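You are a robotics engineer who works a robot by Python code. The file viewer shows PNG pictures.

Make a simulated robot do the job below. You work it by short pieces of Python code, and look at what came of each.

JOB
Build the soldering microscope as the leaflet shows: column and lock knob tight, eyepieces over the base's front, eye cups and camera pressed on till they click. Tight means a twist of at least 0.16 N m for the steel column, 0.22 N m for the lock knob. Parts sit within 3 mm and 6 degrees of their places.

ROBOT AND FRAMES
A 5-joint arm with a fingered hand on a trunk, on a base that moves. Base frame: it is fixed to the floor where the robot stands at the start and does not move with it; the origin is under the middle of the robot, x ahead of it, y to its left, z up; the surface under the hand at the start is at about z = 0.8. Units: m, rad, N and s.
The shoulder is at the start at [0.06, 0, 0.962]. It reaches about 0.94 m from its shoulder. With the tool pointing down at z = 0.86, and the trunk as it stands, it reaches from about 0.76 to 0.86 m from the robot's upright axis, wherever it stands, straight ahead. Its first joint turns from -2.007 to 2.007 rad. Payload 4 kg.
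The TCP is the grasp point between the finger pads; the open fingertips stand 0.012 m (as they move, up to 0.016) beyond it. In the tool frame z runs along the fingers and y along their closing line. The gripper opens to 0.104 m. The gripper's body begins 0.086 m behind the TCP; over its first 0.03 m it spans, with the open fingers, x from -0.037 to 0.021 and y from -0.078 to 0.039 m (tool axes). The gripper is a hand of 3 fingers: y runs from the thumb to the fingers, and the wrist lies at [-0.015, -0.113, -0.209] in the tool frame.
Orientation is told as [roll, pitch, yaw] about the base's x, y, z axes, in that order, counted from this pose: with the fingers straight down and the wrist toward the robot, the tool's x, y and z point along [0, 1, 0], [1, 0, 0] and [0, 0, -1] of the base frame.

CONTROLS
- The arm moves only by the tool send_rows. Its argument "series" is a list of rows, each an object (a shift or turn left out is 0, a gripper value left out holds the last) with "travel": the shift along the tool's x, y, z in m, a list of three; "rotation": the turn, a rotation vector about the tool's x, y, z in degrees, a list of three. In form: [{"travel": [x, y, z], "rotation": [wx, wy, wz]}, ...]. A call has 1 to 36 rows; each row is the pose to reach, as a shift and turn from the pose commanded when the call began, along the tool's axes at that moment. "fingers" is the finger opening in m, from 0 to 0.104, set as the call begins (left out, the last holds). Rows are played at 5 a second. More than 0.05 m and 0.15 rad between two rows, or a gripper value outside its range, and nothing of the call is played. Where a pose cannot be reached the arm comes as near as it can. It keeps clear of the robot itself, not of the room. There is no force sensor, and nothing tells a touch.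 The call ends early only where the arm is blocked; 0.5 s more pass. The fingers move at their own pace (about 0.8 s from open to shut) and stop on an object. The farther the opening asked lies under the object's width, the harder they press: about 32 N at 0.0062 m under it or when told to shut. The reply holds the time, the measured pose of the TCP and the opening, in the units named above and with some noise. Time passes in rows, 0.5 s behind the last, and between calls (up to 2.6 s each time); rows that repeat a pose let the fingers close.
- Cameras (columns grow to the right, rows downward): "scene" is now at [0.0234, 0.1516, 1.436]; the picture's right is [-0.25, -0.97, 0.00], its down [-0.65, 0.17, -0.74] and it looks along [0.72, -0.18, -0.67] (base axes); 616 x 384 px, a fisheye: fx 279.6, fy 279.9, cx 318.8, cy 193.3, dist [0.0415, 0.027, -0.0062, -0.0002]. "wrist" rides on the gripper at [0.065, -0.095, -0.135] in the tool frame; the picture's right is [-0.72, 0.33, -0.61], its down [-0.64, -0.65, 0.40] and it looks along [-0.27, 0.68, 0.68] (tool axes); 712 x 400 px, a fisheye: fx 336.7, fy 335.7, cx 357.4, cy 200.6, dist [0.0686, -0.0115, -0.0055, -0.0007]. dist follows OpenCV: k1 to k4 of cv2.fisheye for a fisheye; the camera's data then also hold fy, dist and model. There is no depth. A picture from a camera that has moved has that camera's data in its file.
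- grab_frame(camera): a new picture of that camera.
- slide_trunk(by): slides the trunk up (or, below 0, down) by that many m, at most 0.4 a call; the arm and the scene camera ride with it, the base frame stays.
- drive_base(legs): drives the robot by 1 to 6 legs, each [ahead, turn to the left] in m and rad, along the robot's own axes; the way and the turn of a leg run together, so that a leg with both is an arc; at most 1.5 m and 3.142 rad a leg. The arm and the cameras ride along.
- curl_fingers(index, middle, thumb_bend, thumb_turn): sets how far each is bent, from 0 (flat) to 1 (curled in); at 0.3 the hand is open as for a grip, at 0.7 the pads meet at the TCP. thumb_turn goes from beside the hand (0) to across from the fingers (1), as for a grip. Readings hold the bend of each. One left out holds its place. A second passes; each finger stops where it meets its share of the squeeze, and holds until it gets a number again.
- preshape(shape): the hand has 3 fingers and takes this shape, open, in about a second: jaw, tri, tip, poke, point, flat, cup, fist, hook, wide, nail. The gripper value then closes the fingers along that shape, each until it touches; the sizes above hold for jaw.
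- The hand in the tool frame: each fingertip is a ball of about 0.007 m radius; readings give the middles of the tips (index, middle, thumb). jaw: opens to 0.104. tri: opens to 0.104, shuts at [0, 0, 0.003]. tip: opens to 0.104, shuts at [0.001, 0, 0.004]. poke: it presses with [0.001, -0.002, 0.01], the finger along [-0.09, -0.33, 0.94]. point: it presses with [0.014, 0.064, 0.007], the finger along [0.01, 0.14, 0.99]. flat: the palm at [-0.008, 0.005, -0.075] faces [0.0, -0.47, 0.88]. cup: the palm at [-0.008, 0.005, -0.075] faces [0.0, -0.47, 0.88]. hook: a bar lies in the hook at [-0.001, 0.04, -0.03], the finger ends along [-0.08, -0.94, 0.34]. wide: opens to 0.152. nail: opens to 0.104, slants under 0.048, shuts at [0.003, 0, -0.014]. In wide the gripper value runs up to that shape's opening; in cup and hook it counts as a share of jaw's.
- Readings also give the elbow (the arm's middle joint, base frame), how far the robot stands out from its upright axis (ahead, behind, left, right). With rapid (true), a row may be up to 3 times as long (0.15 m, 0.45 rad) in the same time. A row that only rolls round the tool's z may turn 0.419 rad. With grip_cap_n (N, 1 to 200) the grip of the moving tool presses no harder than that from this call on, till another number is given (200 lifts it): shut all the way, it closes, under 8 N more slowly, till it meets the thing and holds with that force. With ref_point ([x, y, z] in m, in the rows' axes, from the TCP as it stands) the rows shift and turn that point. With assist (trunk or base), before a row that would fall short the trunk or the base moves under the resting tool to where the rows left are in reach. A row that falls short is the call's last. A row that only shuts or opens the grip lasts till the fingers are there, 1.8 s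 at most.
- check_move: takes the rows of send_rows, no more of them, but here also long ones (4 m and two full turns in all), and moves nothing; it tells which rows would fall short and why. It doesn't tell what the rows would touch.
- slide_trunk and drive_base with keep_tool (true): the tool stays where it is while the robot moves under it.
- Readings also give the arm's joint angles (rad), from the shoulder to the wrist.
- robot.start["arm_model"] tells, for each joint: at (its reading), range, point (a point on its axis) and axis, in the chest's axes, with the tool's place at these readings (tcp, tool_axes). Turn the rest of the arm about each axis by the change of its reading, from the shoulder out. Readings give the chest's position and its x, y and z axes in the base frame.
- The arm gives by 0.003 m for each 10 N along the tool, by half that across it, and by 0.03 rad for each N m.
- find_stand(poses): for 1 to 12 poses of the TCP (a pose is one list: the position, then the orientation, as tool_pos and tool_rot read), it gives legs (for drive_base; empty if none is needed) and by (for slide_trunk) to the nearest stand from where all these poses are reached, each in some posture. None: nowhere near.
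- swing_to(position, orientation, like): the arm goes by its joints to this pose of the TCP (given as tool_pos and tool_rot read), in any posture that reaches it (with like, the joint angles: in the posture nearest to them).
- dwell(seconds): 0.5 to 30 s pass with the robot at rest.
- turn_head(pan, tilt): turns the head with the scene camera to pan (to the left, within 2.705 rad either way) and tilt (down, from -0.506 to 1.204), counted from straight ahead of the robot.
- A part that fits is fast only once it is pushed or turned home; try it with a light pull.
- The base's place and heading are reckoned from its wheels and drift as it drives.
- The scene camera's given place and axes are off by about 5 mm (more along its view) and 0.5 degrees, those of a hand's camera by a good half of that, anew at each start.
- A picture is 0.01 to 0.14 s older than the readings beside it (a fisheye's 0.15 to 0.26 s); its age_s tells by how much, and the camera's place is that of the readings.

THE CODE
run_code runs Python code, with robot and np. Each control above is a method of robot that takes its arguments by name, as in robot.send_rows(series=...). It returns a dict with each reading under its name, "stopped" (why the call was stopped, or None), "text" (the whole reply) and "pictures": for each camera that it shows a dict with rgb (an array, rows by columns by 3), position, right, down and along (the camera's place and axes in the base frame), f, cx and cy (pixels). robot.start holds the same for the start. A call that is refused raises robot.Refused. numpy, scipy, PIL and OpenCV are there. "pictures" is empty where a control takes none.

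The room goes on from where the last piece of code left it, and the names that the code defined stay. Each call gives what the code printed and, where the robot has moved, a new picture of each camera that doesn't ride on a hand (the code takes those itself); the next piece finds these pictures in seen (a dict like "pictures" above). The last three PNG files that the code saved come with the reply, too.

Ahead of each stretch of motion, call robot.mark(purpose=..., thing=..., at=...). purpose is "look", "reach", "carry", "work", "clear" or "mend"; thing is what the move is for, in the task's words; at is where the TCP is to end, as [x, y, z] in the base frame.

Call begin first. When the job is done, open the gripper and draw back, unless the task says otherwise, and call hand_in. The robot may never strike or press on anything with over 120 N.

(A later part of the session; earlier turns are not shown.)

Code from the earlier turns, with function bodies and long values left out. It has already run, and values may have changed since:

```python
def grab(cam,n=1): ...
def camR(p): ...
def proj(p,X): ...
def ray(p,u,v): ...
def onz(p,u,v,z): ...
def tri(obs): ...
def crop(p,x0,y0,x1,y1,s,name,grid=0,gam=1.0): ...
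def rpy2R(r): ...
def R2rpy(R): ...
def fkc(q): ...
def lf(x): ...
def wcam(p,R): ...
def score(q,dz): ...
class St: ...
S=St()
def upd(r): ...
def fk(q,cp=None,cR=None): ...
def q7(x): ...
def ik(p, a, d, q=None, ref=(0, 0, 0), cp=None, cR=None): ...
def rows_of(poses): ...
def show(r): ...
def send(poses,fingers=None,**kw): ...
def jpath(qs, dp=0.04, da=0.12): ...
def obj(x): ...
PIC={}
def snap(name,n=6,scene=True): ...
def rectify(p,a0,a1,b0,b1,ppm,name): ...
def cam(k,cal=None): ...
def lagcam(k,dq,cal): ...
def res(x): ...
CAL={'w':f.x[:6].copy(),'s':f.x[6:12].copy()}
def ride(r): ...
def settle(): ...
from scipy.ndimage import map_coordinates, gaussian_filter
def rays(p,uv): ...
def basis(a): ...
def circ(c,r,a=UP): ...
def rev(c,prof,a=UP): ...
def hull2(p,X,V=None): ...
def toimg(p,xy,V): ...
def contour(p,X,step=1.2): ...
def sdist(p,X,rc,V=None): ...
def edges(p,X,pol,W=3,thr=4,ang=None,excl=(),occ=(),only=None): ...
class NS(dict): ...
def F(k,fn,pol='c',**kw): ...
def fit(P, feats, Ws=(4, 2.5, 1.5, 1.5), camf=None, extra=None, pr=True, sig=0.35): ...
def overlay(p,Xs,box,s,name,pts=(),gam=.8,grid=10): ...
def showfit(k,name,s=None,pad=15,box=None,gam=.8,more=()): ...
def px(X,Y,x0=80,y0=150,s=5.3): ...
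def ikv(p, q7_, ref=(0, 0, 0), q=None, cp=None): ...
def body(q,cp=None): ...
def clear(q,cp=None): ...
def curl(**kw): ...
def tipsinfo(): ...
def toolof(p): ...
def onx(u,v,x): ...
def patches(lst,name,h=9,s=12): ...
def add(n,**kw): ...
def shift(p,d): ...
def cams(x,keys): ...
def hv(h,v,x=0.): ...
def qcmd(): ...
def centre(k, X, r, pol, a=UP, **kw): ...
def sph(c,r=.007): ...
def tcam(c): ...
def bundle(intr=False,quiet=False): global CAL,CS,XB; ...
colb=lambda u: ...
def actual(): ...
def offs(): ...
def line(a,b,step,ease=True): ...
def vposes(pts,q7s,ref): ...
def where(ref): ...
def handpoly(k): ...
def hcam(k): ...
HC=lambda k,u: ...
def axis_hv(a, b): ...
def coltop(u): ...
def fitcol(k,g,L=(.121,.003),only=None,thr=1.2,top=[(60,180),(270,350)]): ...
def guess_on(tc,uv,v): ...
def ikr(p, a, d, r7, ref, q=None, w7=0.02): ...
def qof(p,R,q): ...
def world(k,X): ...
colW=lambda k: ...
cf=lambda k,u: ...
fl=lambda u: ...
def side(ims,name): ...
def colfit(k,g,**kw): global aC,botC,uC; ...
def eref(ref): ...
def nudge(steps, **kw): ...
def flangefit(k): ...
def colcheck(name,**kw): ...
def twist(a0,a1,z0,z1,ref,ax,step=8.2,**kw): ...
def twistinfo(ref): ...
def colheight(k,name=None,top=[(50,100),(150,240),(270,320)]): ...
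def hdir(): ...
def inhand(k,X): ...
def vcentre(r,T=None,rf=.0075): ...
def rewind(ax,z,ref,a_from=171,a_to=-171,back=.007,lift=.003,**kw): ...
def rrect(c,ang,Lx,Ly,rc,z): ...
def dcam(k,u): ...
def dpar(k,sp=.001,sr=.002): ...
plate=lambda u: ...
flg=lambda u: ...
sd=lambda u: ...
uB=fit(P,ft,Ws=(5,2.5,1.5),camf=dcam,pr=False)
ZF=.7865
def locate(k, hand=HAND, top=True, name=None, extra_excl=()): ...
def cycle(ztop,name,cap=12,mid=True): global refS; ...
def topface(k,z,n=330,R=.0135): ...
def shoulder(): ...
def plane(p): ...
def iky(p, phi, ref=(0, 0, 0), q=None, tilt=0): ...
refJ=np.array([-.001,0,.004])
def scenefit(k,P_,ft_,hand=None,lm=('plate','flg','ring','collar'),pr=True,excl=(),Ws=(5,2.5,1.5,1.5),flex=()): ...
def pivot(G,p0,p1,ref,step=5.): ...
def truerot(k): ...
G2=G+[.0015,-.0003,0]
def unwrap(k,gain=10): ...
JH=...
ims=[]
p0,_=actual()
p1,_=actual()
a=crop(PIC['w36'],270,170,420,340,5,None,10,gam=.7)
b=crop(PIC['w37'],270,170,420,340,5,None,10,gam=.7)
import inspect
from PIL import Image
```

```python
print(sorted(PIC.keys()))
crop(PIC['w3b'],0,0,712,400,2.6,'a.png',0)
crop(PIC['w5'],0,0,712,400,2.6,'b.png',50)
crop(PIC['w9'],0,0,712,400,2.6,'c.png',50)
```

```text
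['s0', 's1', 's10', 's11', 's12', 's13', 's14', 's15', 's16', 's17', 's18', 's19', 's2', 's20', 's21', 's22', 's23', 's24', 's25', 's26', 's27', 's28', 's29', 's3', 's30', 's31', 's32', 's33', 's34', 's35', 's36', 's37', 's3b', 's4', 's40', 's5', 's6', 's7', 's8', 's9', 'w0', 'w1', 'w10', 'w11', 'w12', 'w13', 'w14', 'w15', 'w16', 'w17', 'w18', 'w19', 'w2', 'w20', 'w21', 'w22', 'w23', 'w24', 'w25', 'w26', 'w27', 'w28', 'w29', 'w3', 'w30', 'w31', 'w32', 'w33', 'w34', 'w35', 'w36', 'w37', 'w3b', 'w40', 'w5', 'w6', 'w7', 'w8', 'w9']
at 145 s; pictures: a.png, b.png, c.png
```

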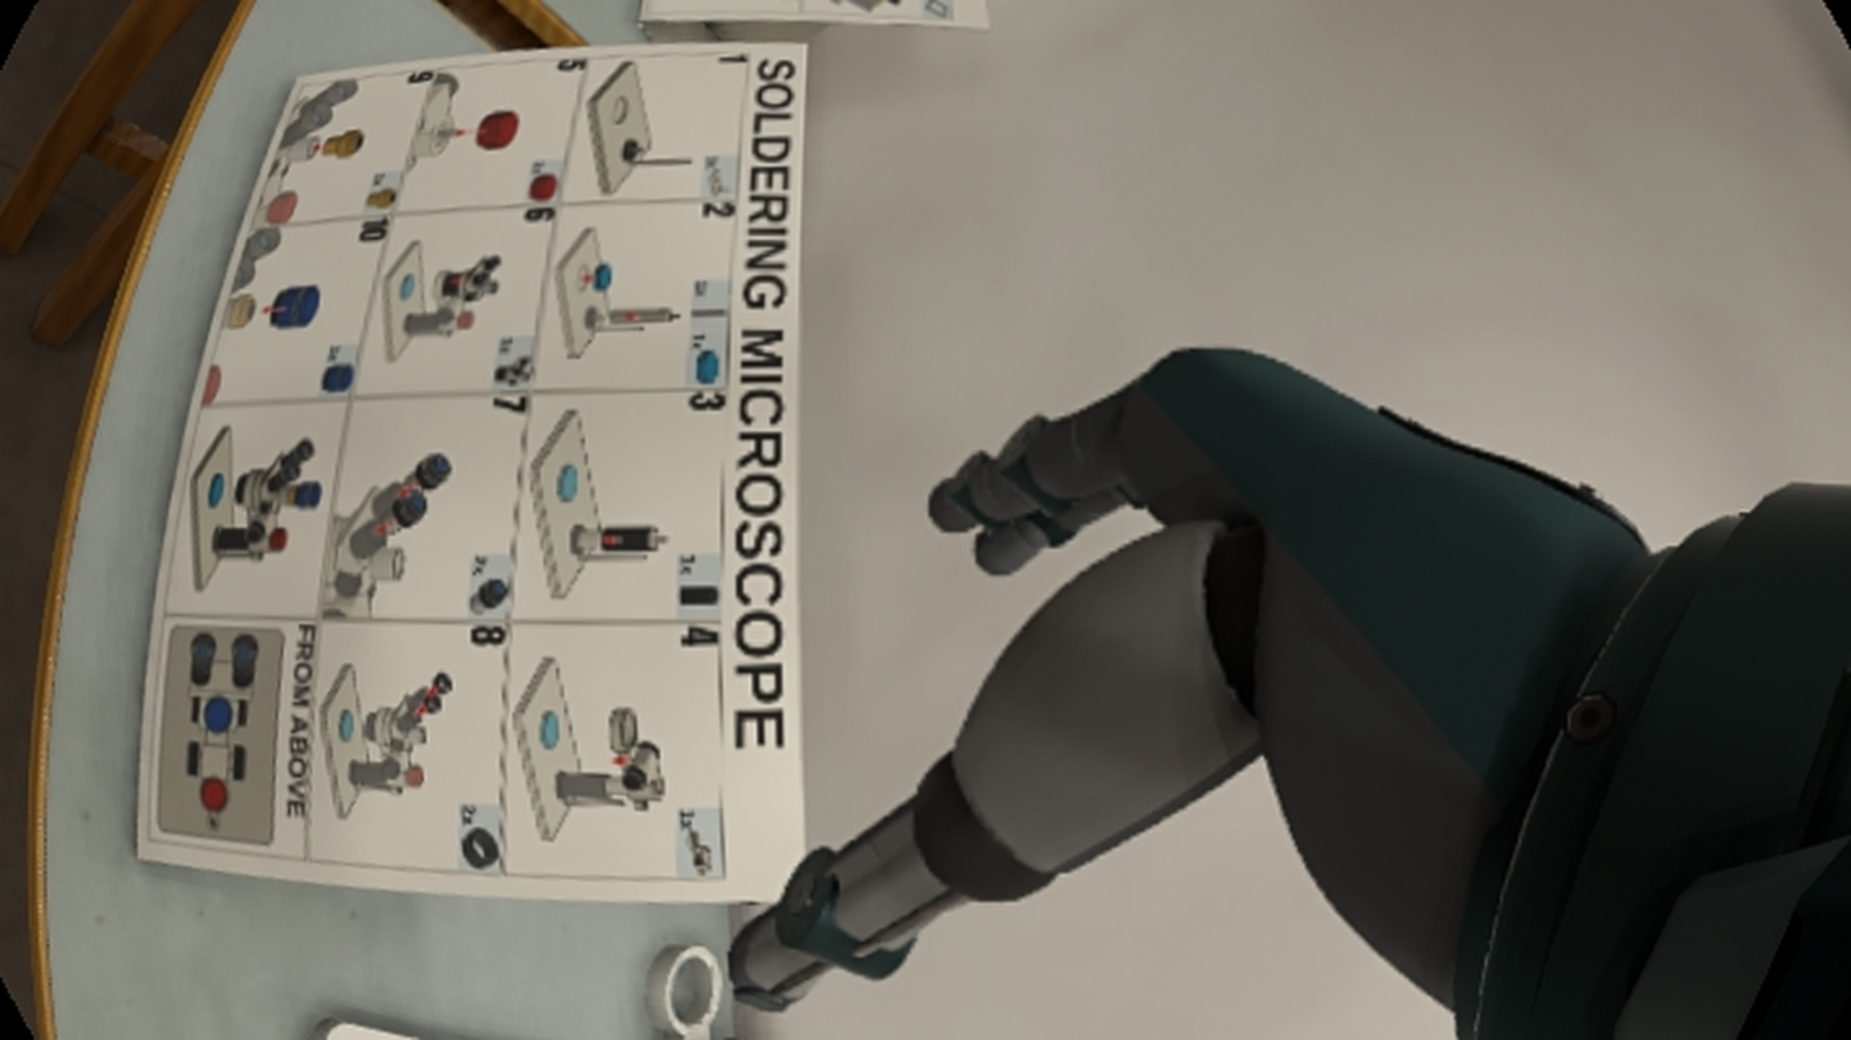

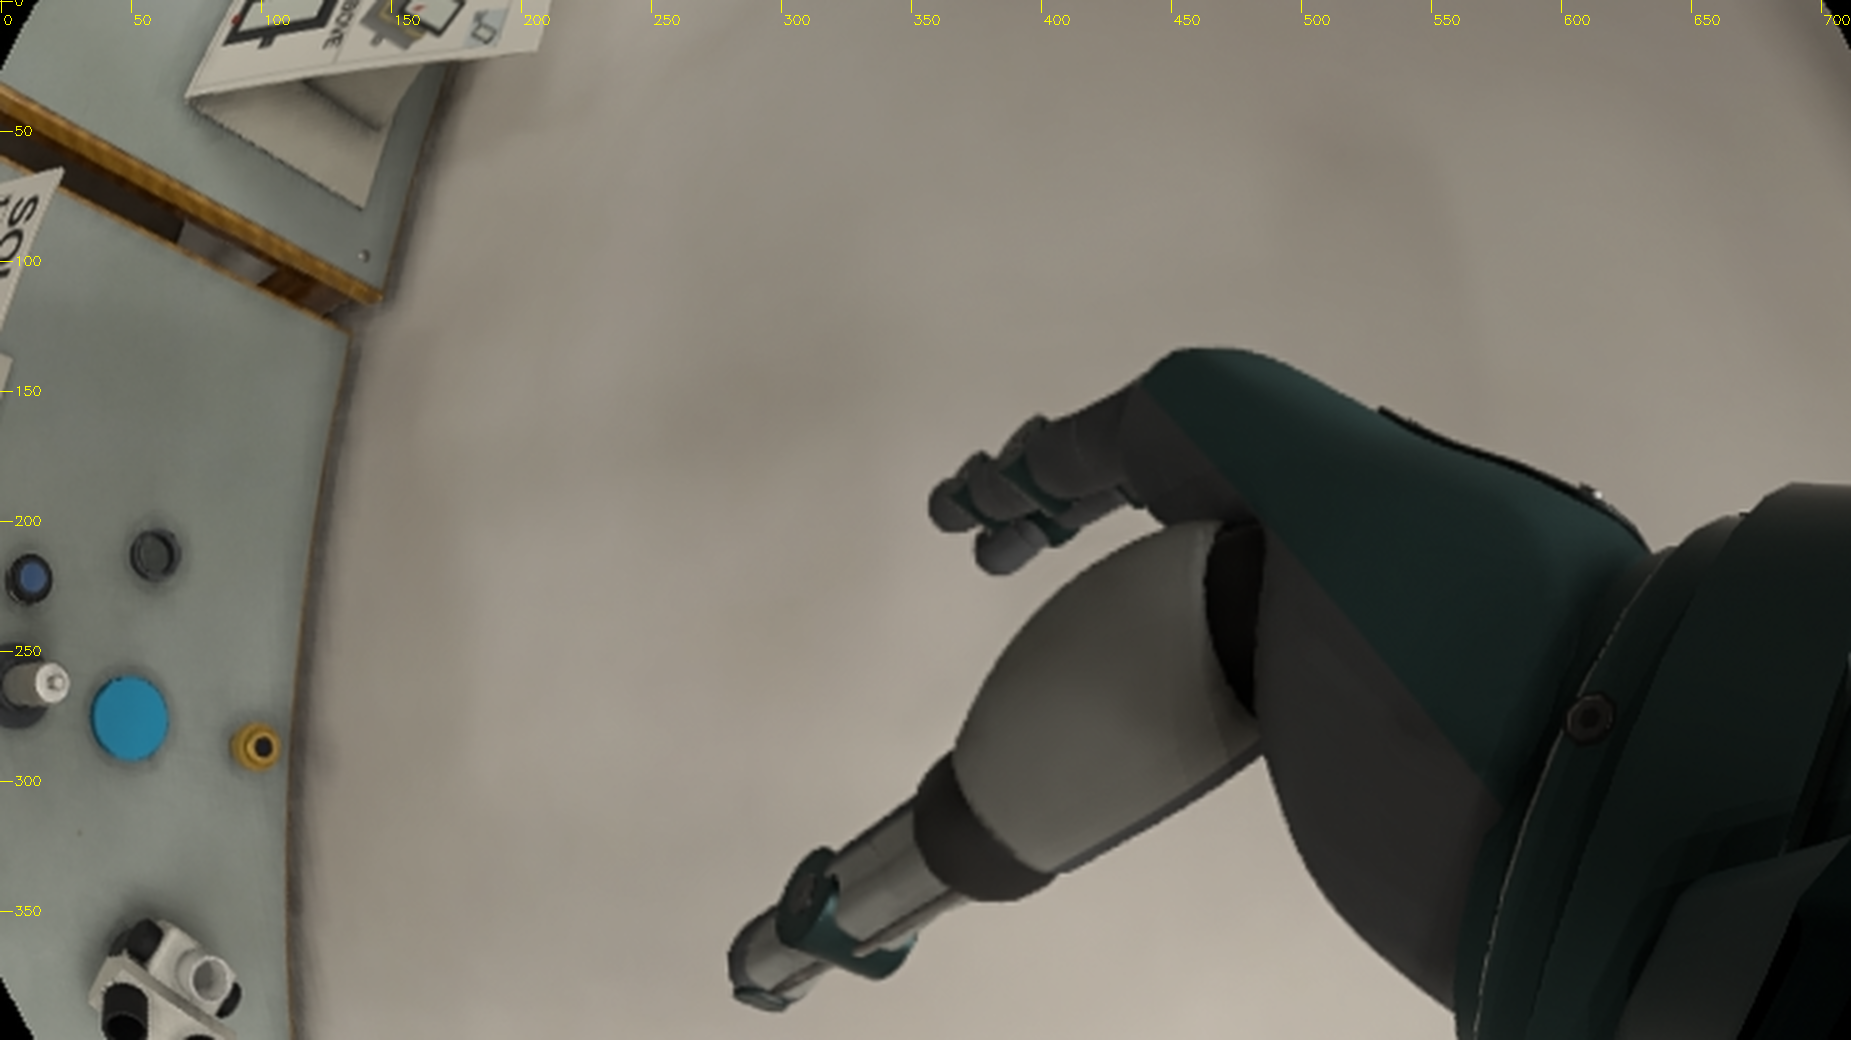

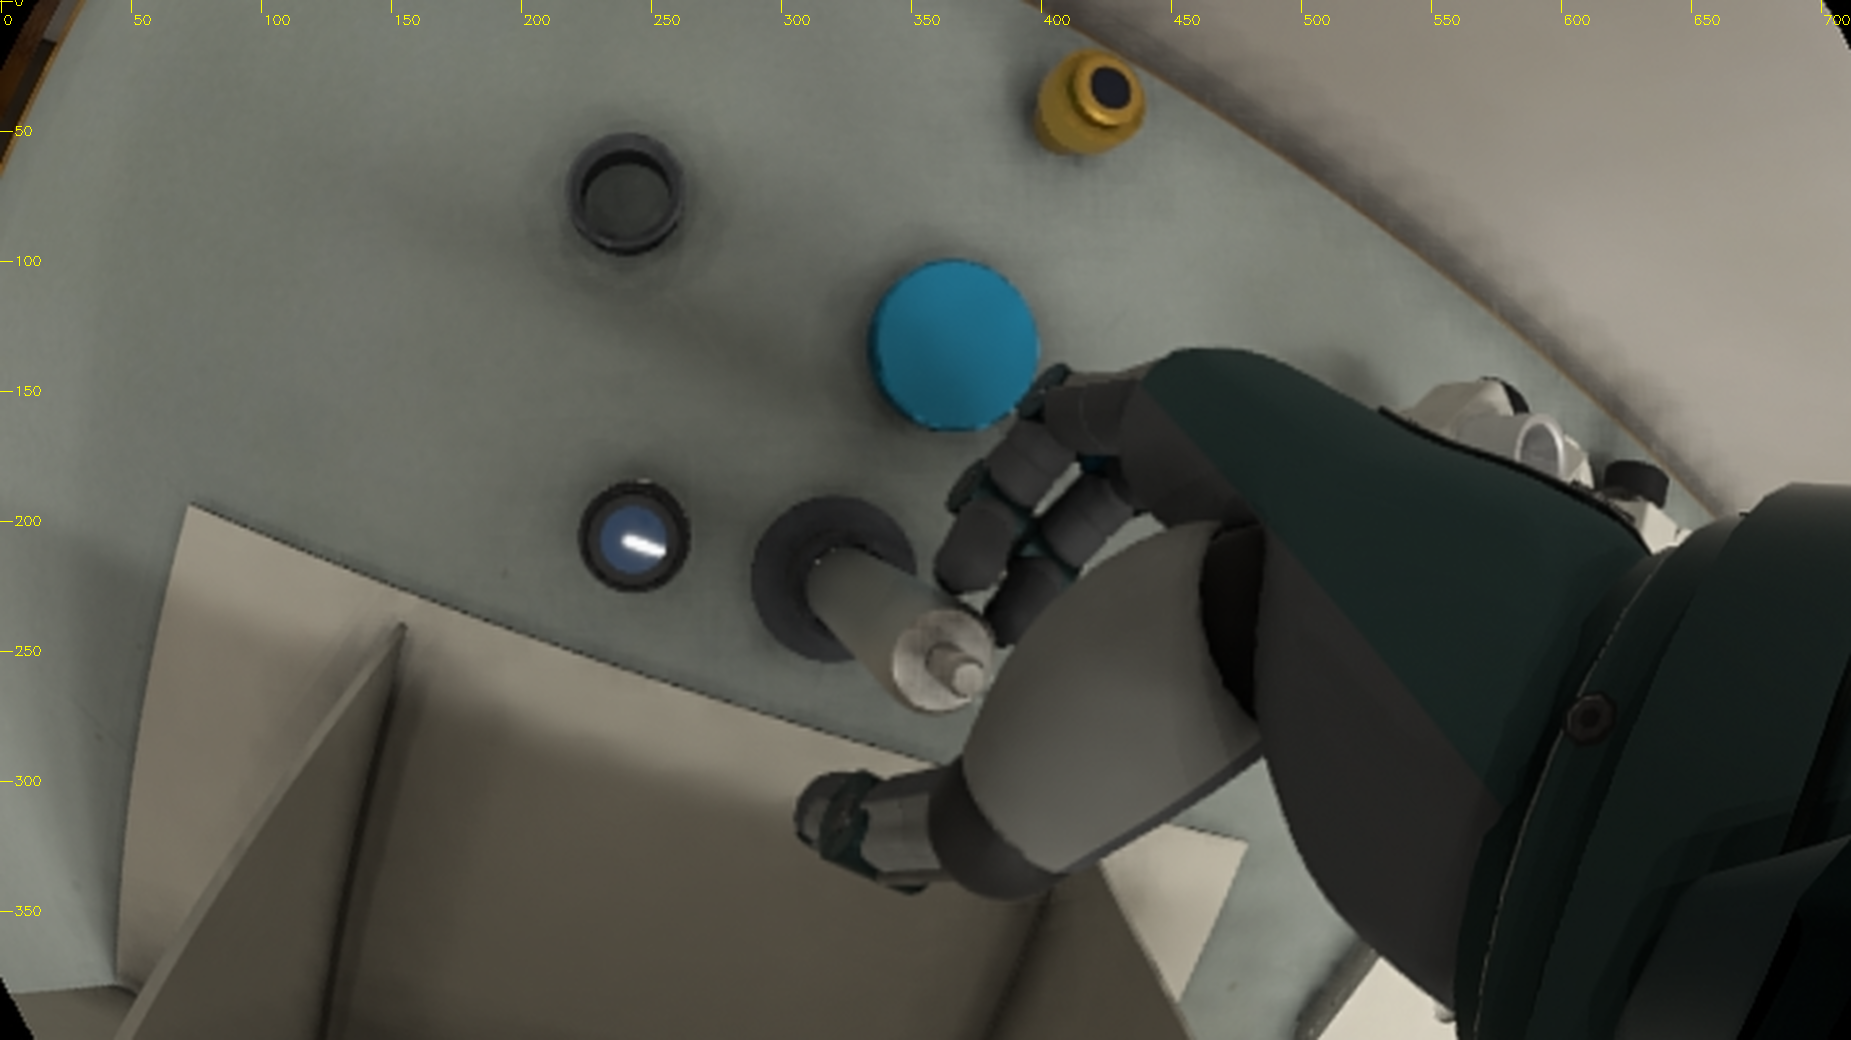

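```python
print(G2,refJ,S.Cp+S.CR@refJ,qcmd().round(3),S.q)
print(offs())
for ph in (-14,-20,-25,-30,-33):
    q=iky(G2,np.radians(ph),refJ,qcmd());p,R=fk(q);print(ph,q.round(2),R[:,2].round(2),clear(q))
```

```text
[ 0.7677 -0.0223  0.8955] [-0.001  0.     0.004] [ 0.7677 -0.0223  0.8875] [ 0.408  0.733  0.     2.208  0.    -0.46   0.249] [ 0.403  0.716  0.     2.22   0.    -0.461  0.243]
(array([-0.0003, -0.0006,  0.0081]), array([-0.0066, -0.0069,  0.0087]))
-14 [ 0.41  0.71  0.    2.22  0.   -0.44  0.25] [ 0.08  0.12 -0.99] leaflet 0.114 cam | wall 0.195 palm
-20 [ 0.42  0.72  0.    2.23  0.   -0.49  0.37] [ 0.15  0.17 -0.97] leaflet 0.119 cam | wall 0.203 palm
-25 [ 0.42  0.72  0.    2.25  0.   -0.54  0.48] [ 0.21  0.21 -0.96] leaflet 0.122 cam | wall 0.210 palm
-30 [ 0.43  0.74  0.    2.27  0.   -0.6   0.58] [ 0.28  0.24 -0.93] leaflet 0.125 cam | wall 0.219 palm
-33 [ 0.43  0.75  0.    2.29  0.   -0.65  0.65] [ 0.33  0.25 -0.91] leaflet 0.126 cam | wall 0.224 palm
at 145 s; pictures: none, as the robot has not moved
```

```python
robot.mark(purpose='work',thing='steel column',at=G2.tolist())
q=qcmd();P=[]
for dz,ph in[(-.003,-15),(0,-18),(0,-22),(0,-26),(0,-30)]:
    q=iky(G2+[0,0,dz],np.radians(ph),refJ,q);P.append(fk(q))
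send(P);settle();snap('41');twistinfo(refJ);truerot('w41')
print(S.q-qcmd())
```

```text
t 146.0 stop None pos [0.7712, -0.0253, 0.9011] rpy [0.384, -0.004, -0.873] open 0.0103 bend [0.7, 0.7, 0.76, 0.97] q [0.426, 0.737, 0.0, 2.267, 0.0, -0.606, 0.588] chest [0.2551, 0.1394, 1.2088] xyh [0.2534, 0.1411, 0.014]
  err mm [ 3.9 -2.6  1.5] deg [ 0.01 -0.37 -0.17]
ref [ 0.7716 -0.0276  0.8977] err mm [ 3.9 -5.3  2.2] rot err mrad [ 0.4 -6.7 -5.3] dq7 0.0061
t 146.5 bend [0.7, 0.7, 0.79, 0.96] open 0.0048 tips [[0.0053, 0.0093, 0.0034], [-0.012, 0.0075, 0.0019], [0.0151, 0.014, -0.0085]] h [0.0054 0.0048 0.0163] v [0.0083 0.006  0.0016]
w41 true rot err [ 2.2 -7.2 -4.3] pos err [ 4.  -4.4  2.1]
[ 0.0007 -0.0005  0.     -0.0055  0.     -0.0027  0.0061]
at 146 s; pictures: scene, w.png
```

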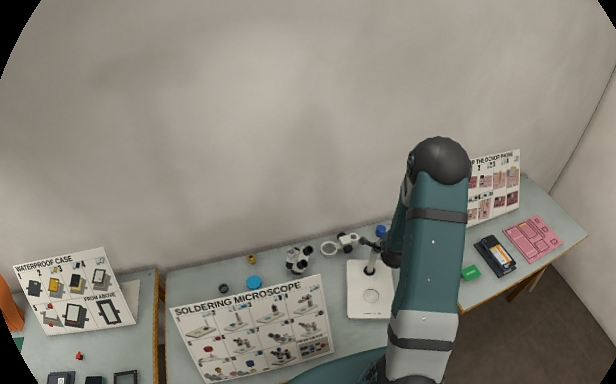

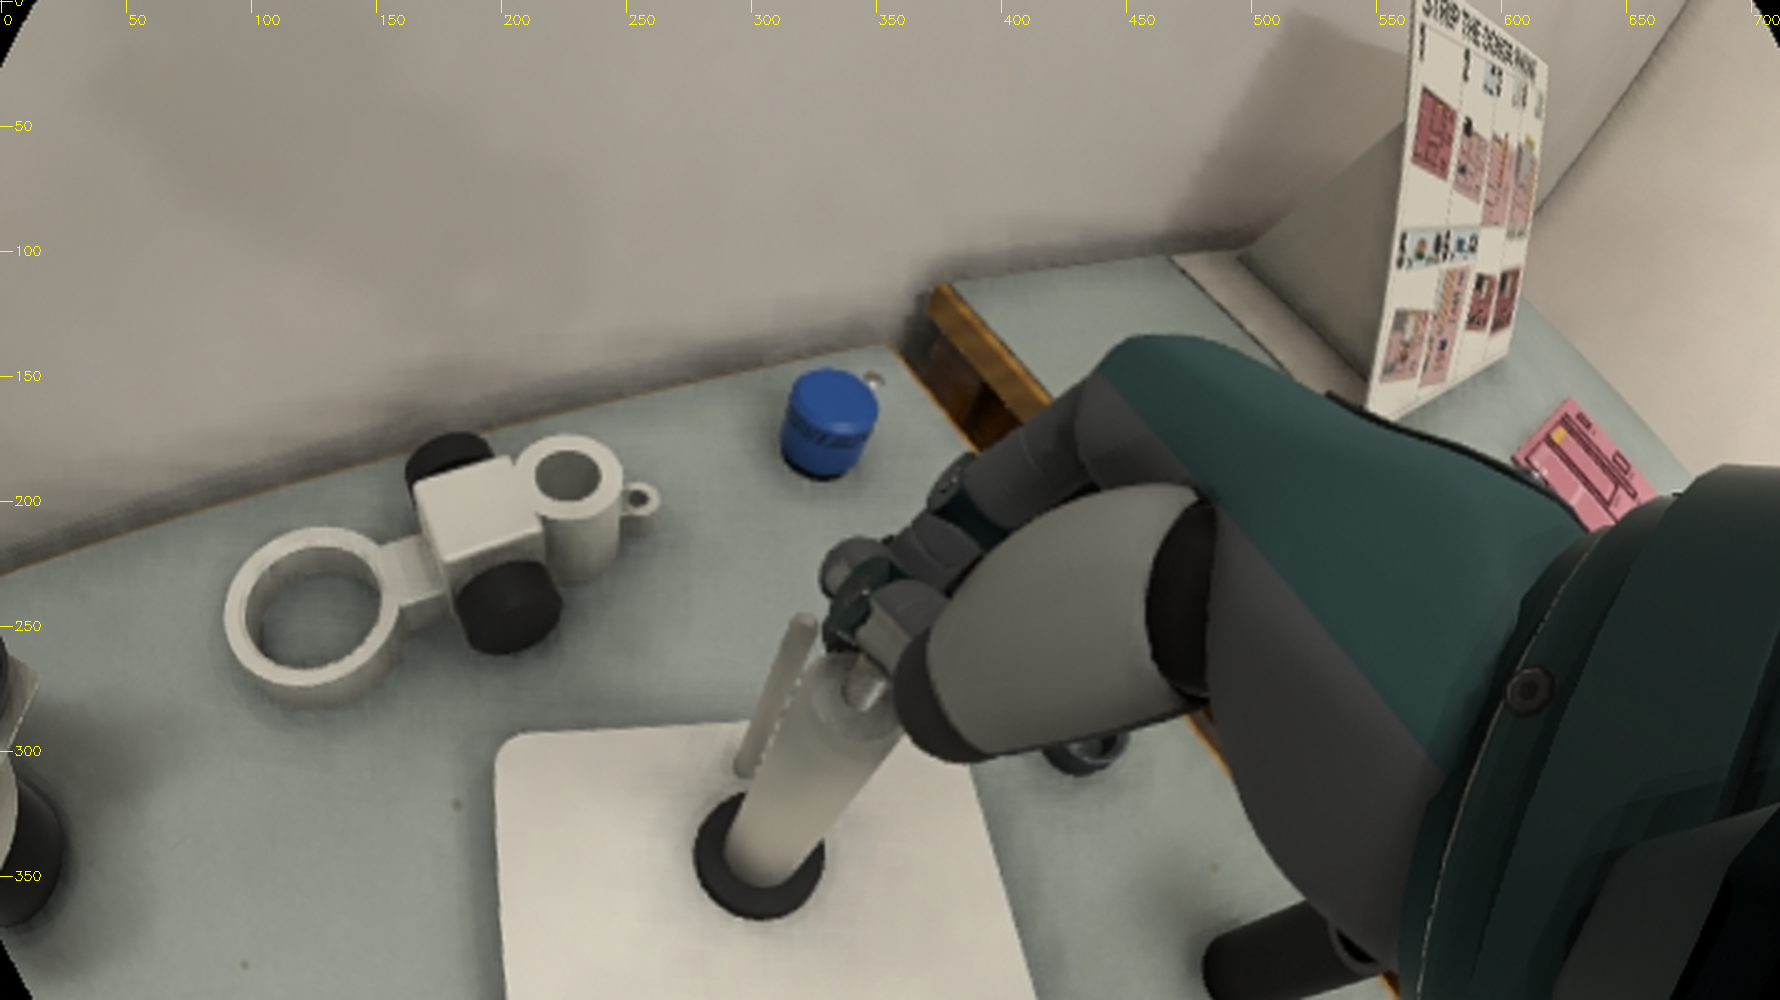

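```python
Gup=np.array([0.7672,-0.0220,0.918])
robot.mark(purpose='mend',thing='steel column',at=Gup.tolist())
q=qcmd();P=[]
for dz,ph in[(.005,-30),(.014,-30),(.022,-29),(.030,-27),(.034,-23),(.036,-17.5),(.036,-12),(.036,-6),(.036,0),(.036,6),(.036,12),(.034,17),(.032,21)]:
    q=iky(G2+[0,0,dz],np.radians(ph),refJ,q);P.append(fk(q))
send(P,fingers=.05);settle();snap('42');twistinfo(refJ);truerot('w42')
```

```text
t 149.6 stop None pos [0.7662, -0.0211, 0.9319] rpy [-0.285, 0.003, 0.021] open 0.0499 bend [0.5, 0.51, 0.5, 1.0] q [0.351, 0.607, 0.0, 2.251, 0.0, -0.412, -0.456] chest [0.2535, 0.1409, 1.208] xyh [0.2531, 0.1411, 0.014]
  err mm [-1.5 -0.9  0.8] deg [0.06 0.17 0.09]
ref [ 0.7655 -0.0225  0.9274] err mm [-2.2 -0.2 -0.1] rot err mrad [2.5 4.9 2.6] dq7 0.0004
t 150.1 bend [0.5, 0.51, 0.5, 1.0] open 0.0499 tips [[0.0054, 0.033, 0.0043], [-0.0113, 0.0325, 0.0035], [-0.0002, -0.0324, 0.0032]] h [ 0.0238  0.0238 -0.0278] v [ 0.0233  0.0224 -0.0169]
w42 true rot err [0.8 4.5 0.7] pos err [-2.4 -0.4  0.2]
at 150 s; pictures: scene, w.png
```

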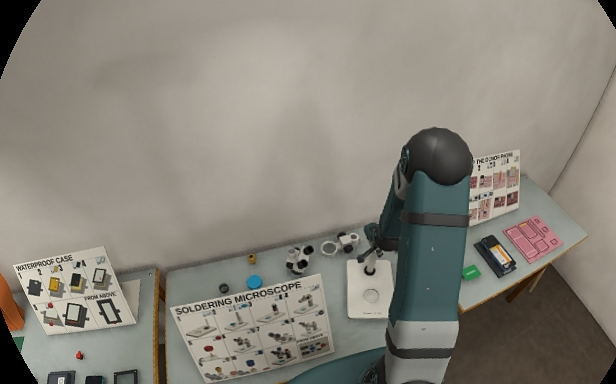

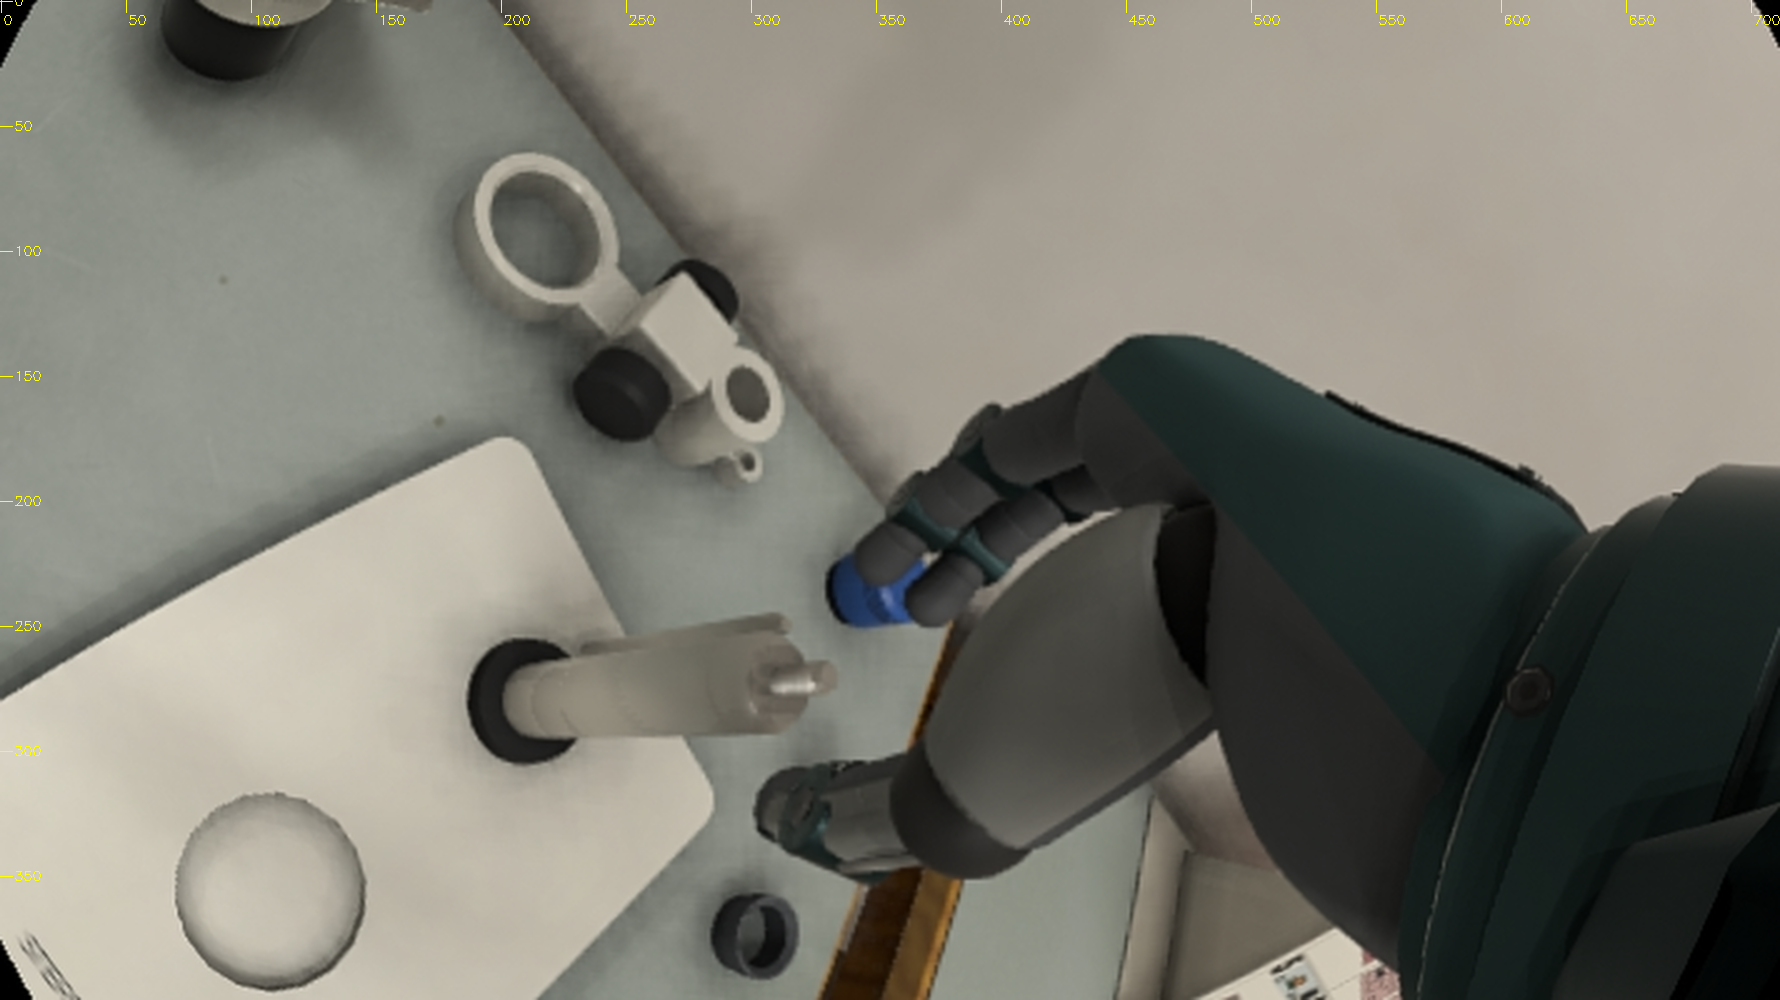

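```python
w=grab('wrist',30);PIC['w42']['rgb']=w['rgb']
im=crop(PIC['w42'],180,235,345,315,11,None,10).astype(float)
g=im.mean(2);hp=g-gaussian_filter(g,14)
Image.fromarray(np.vstack([im.astype(np.uint8),np.repeat(np.clip(128+hp*14,0,255).astype(np.uint8)[...,None],3,2)])).save('a.png')
u=scenefit('w42',dict(x=(uB.x,.003),y=(uB.y,.003),ang=(uB.ang,.02)),[],hand=[(295,330),(330,230),(370,170),(430,125),(712,125),(712,400),(440,400),(440,360),(340,360)])
print(uB.x,uB.y,uB.ang)
showfit('w42','b.png')
```

```text
x=0.7651(0.2)  y=-0.0217(0.2)  ang=-0.2808(1.4)  w42x=-0.0002(0.4)  w42y=-0.0002(0.5)  w42z=0.0001(0.3)  w42a=-0.0015(1.1)  w42b=-0.0005(1.1)  w42c=-0.0002(1.3)
  fit: w42:382/0.07 w42:92/0.13 w42:132/0.08 w42:53/0.12
0.7649761389089639 -0.021558970701174872 -0.28304379529617774
at 150 s; pictures: a.png, b.png
```

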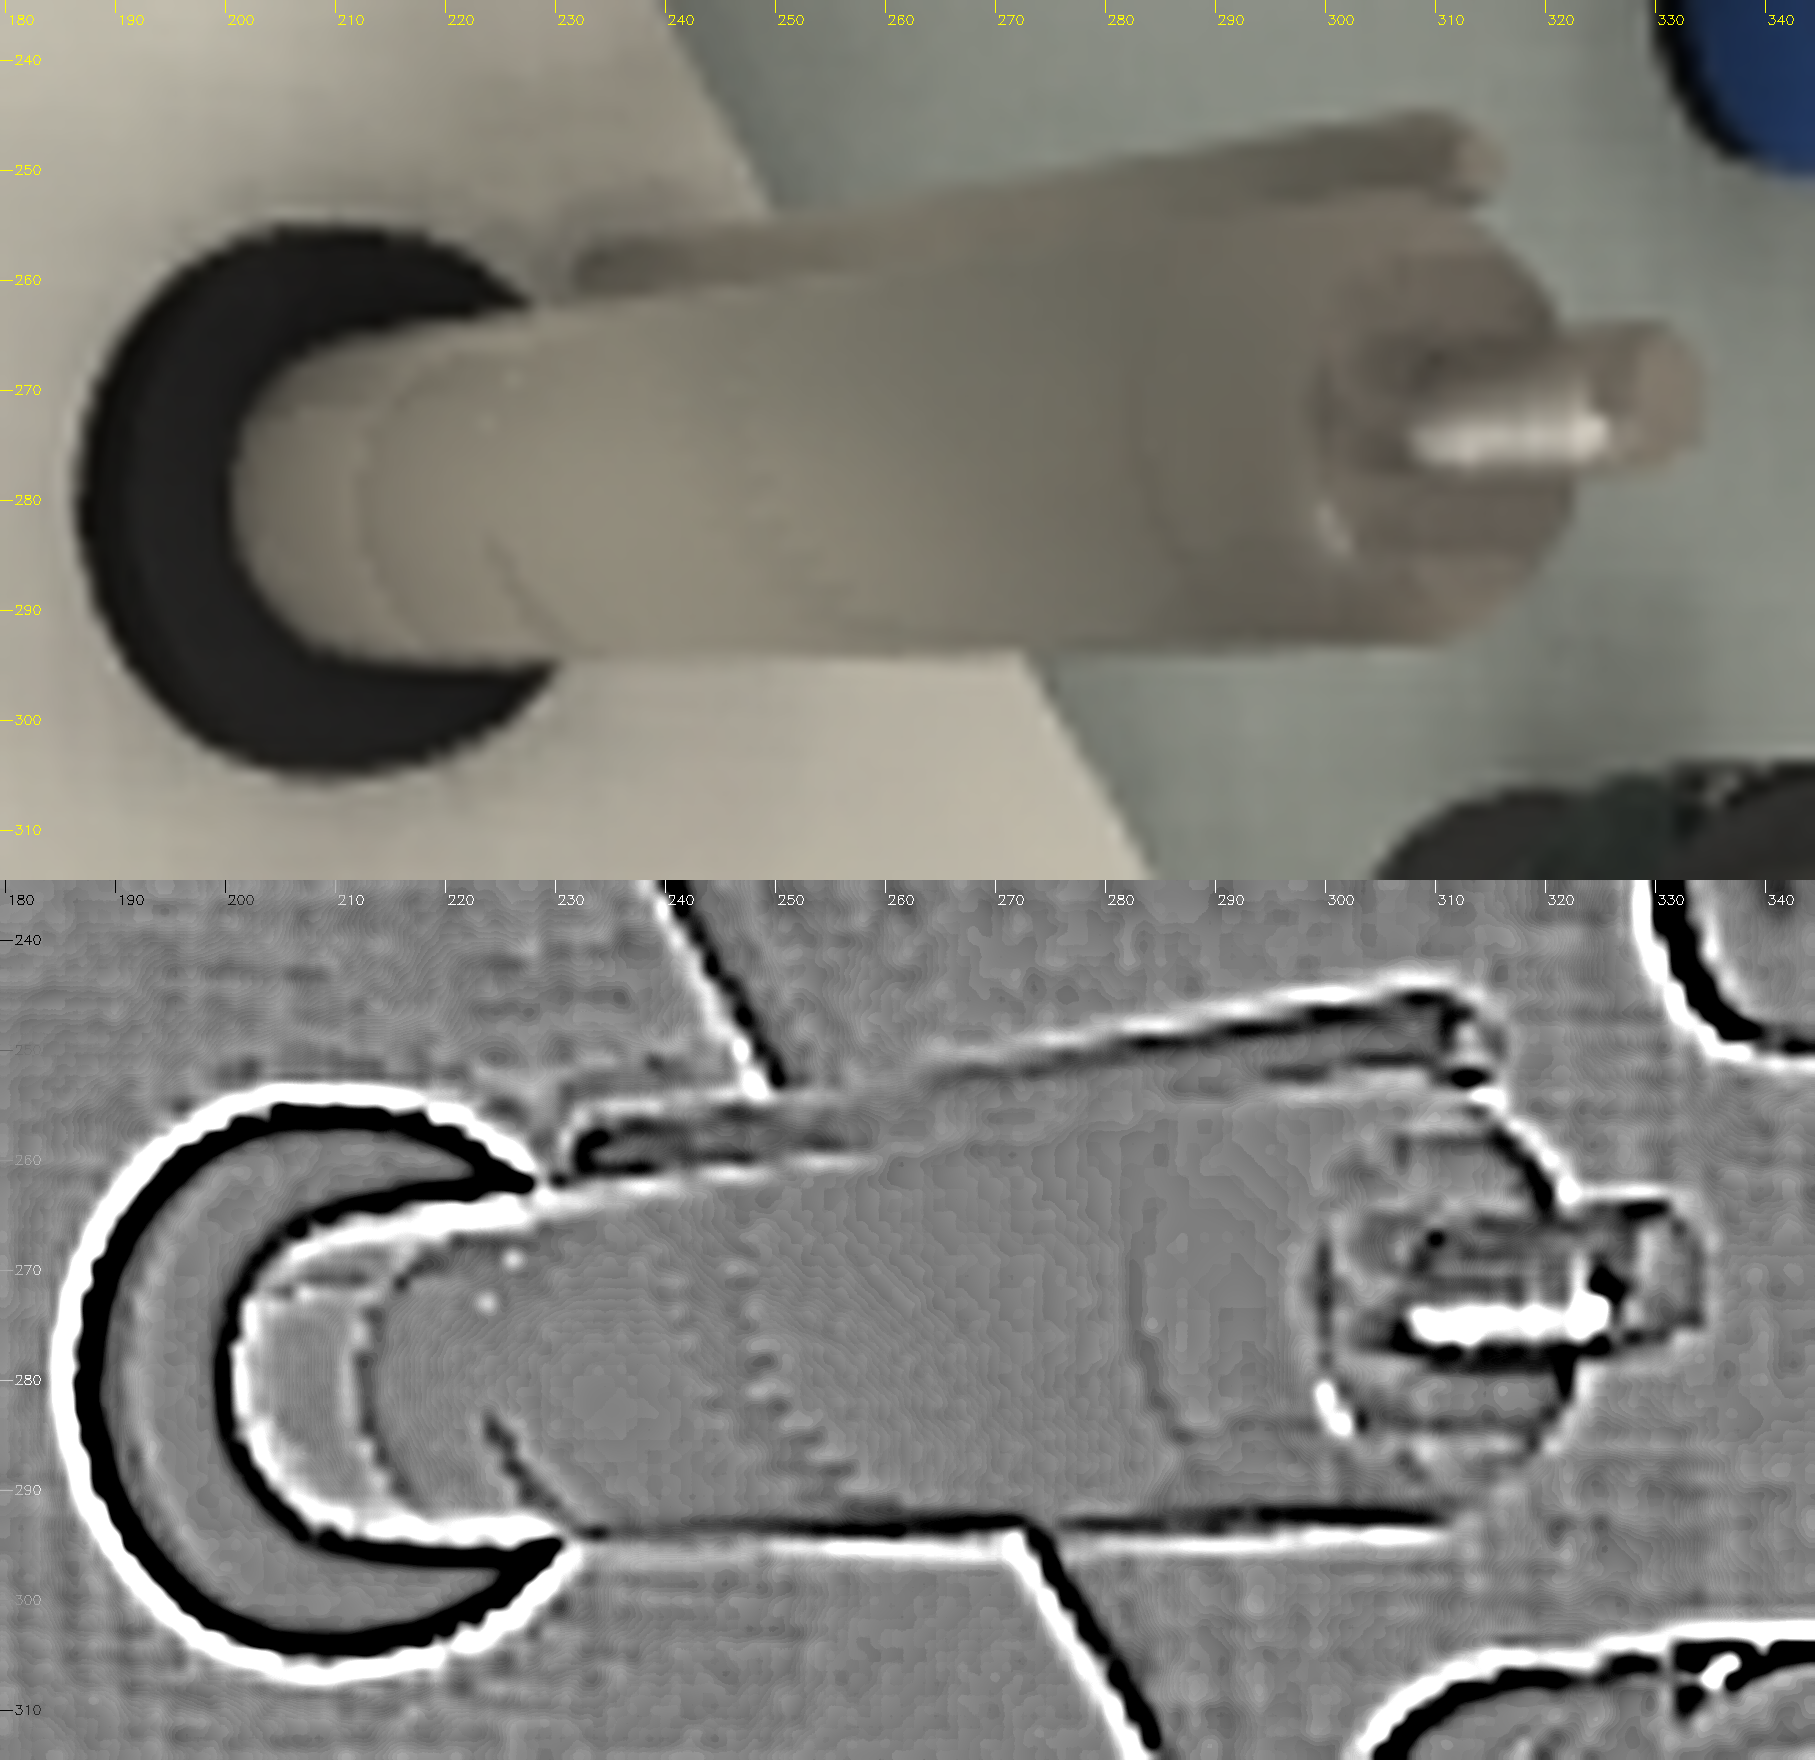

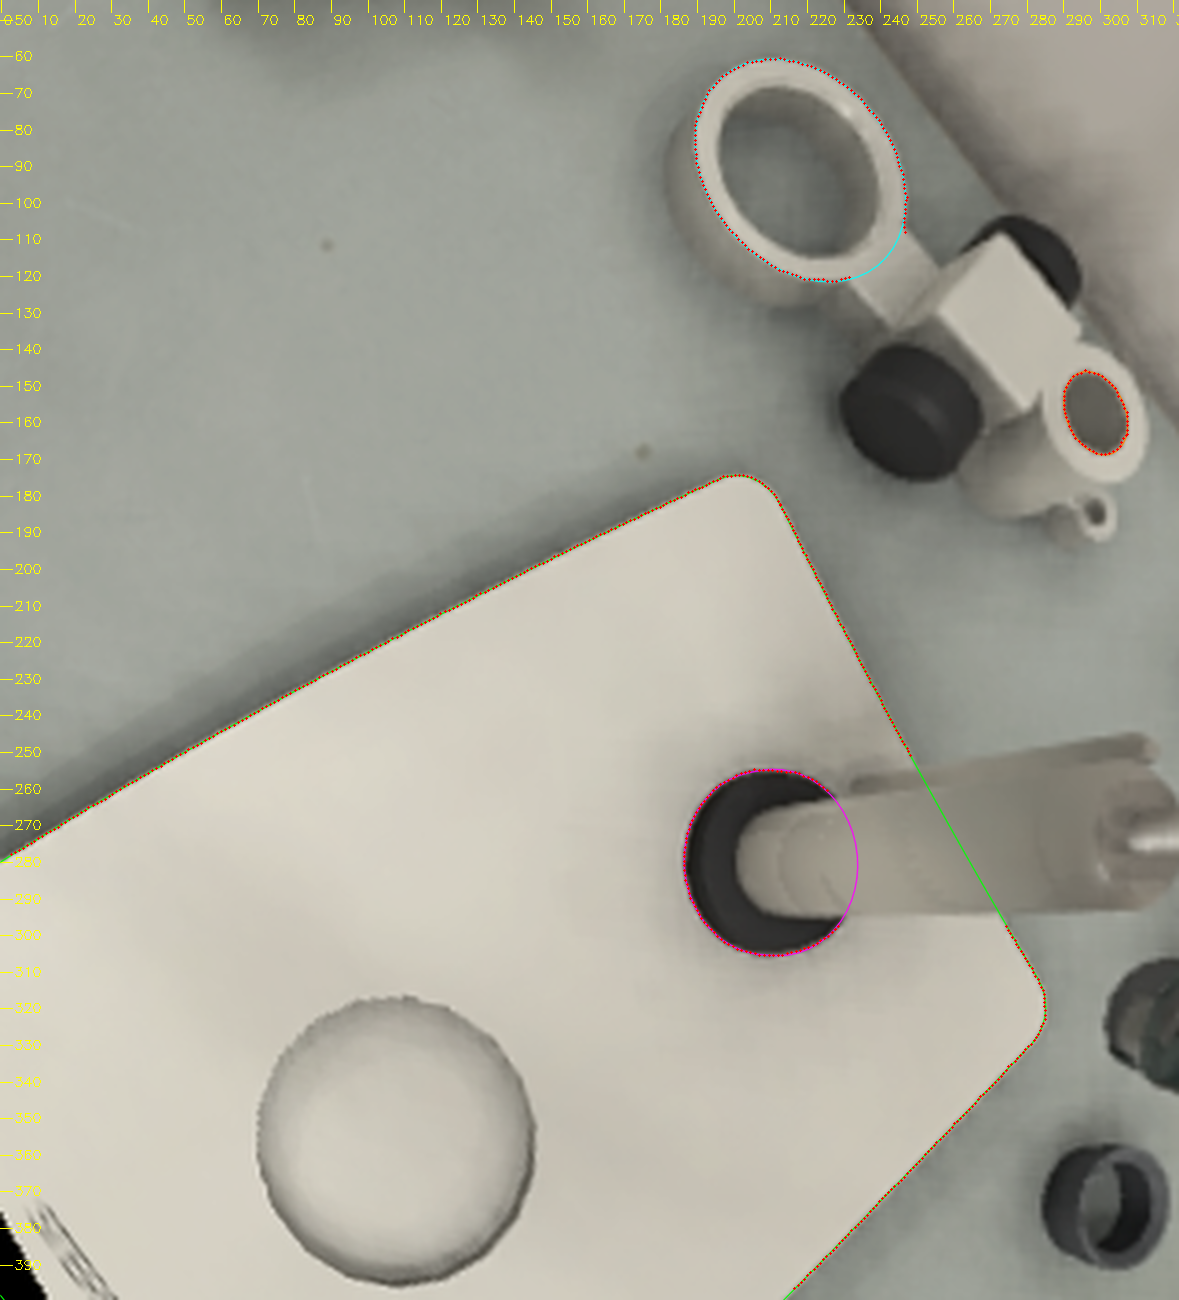

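```python
G3=np.array([0.7672,-0.0215,0.8915]);refJ=np.array([-.002,0,.004])
robot.mark(purpose='reach',thing='steel column',at=G3.tolist())
q=qcmd();P=[]
for dz in(.028,.016,.006,0):
    q=iky(G3+[0,0,dz],np.radians(20),refJ,q);P.append(fk(q))
p,R=P[-1];print([(p+R@np.array(t)).round(4) for t in([.0054,.028,.0043],[-.0113,.028,.0035],[0,-.028,.003])])
send(P,fingers=.04);snap('43',2,False);twistinfo(refJ)
robot.mark(purpose='work',thing='steel column',at=G3.tolist())
send([P[-1]],fingers=0,grip_cap_n=200);twistinfo(refJ);snap('44');truerot('w44')
```

```text
[array([ 0.7952, -0.0143,  0.8892]), array([ 0.7952, -0.0302,  0.8945]), array([ 0.7392, -0.0194,  0.8919])]
t 151.2 stop None pos [0.7643, -0.0187, 0.8958] rpy [-0.269, 0.002, 0.001] open 0.0402 bend [0.55, 0.55, 0.53, 1.0] q [0.349, 0.714, 0.0, 2.224, 0.0, -0.487, -0.429] chest [0.2536, 0.1409, 1.208] xyh [0.2531, 0.1411, 0.014]
  err mm [-2.9 -0.2  1. ] deg [ 0.09  0.11 -0.15]
ref [ 0.7646 -0.0229  0.8937] err mm [-2.6 -1.4  2.2] rot err mrad [ 0.9  0.3 -3.1] dq7 0.0031
t 151.2 bend [0.55, 0.55, 0.53, 1.0] open 0.0402 tips [[0.0064, 0.0266, 0.0037], [-0.011, 0.0267, 0.0041], [0.0001, -0.0268, 0.0034]] h [ 0.019   0.0189 -0.0234] v [ 0.019   0.0193 -0.0134]
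t 152.8 stop None pos [0.7646, -0.0186, 0.896] rpy [-0.269, 0.001, 0.001] open 0.0185 bend [0.65, 0.65, 0.61, 1.0] q [0.349, 0.714, 0.0, 2.224, 0.0, -0.487, -0.428] chest [0.2536, 0.1408, 1.208] xyh [0.2531, 0.1411, 0.014]
  err mm [-2.6 -0.1  1.2] deg [ 0.09  0.06 -0.15]
ref [ 0.765  -0.0229  0.8939] err mm [-2.2 -1.4  2.4] rot err mrad [ 0.6 -0.7 -2.8] dq7 0.0039
t 152.8 bend [0.65, 0.65, 0.61, 1.0] open 0.0185 tips [[0.0063, 0.0148, 0.0035], [-0.0118, 0.0145, 0.0042], [-0.0004, -0.0167, 0.0018]] h [ 0.0097  0.0091 -0.0144] v [ 0.0117  0.0121 -0.0086]
w44 true rot err [ 0.7  0.  -2.5] pos err [-1.5 -0.3  1.4]
at 153 s; pictures: scene, w.png
```

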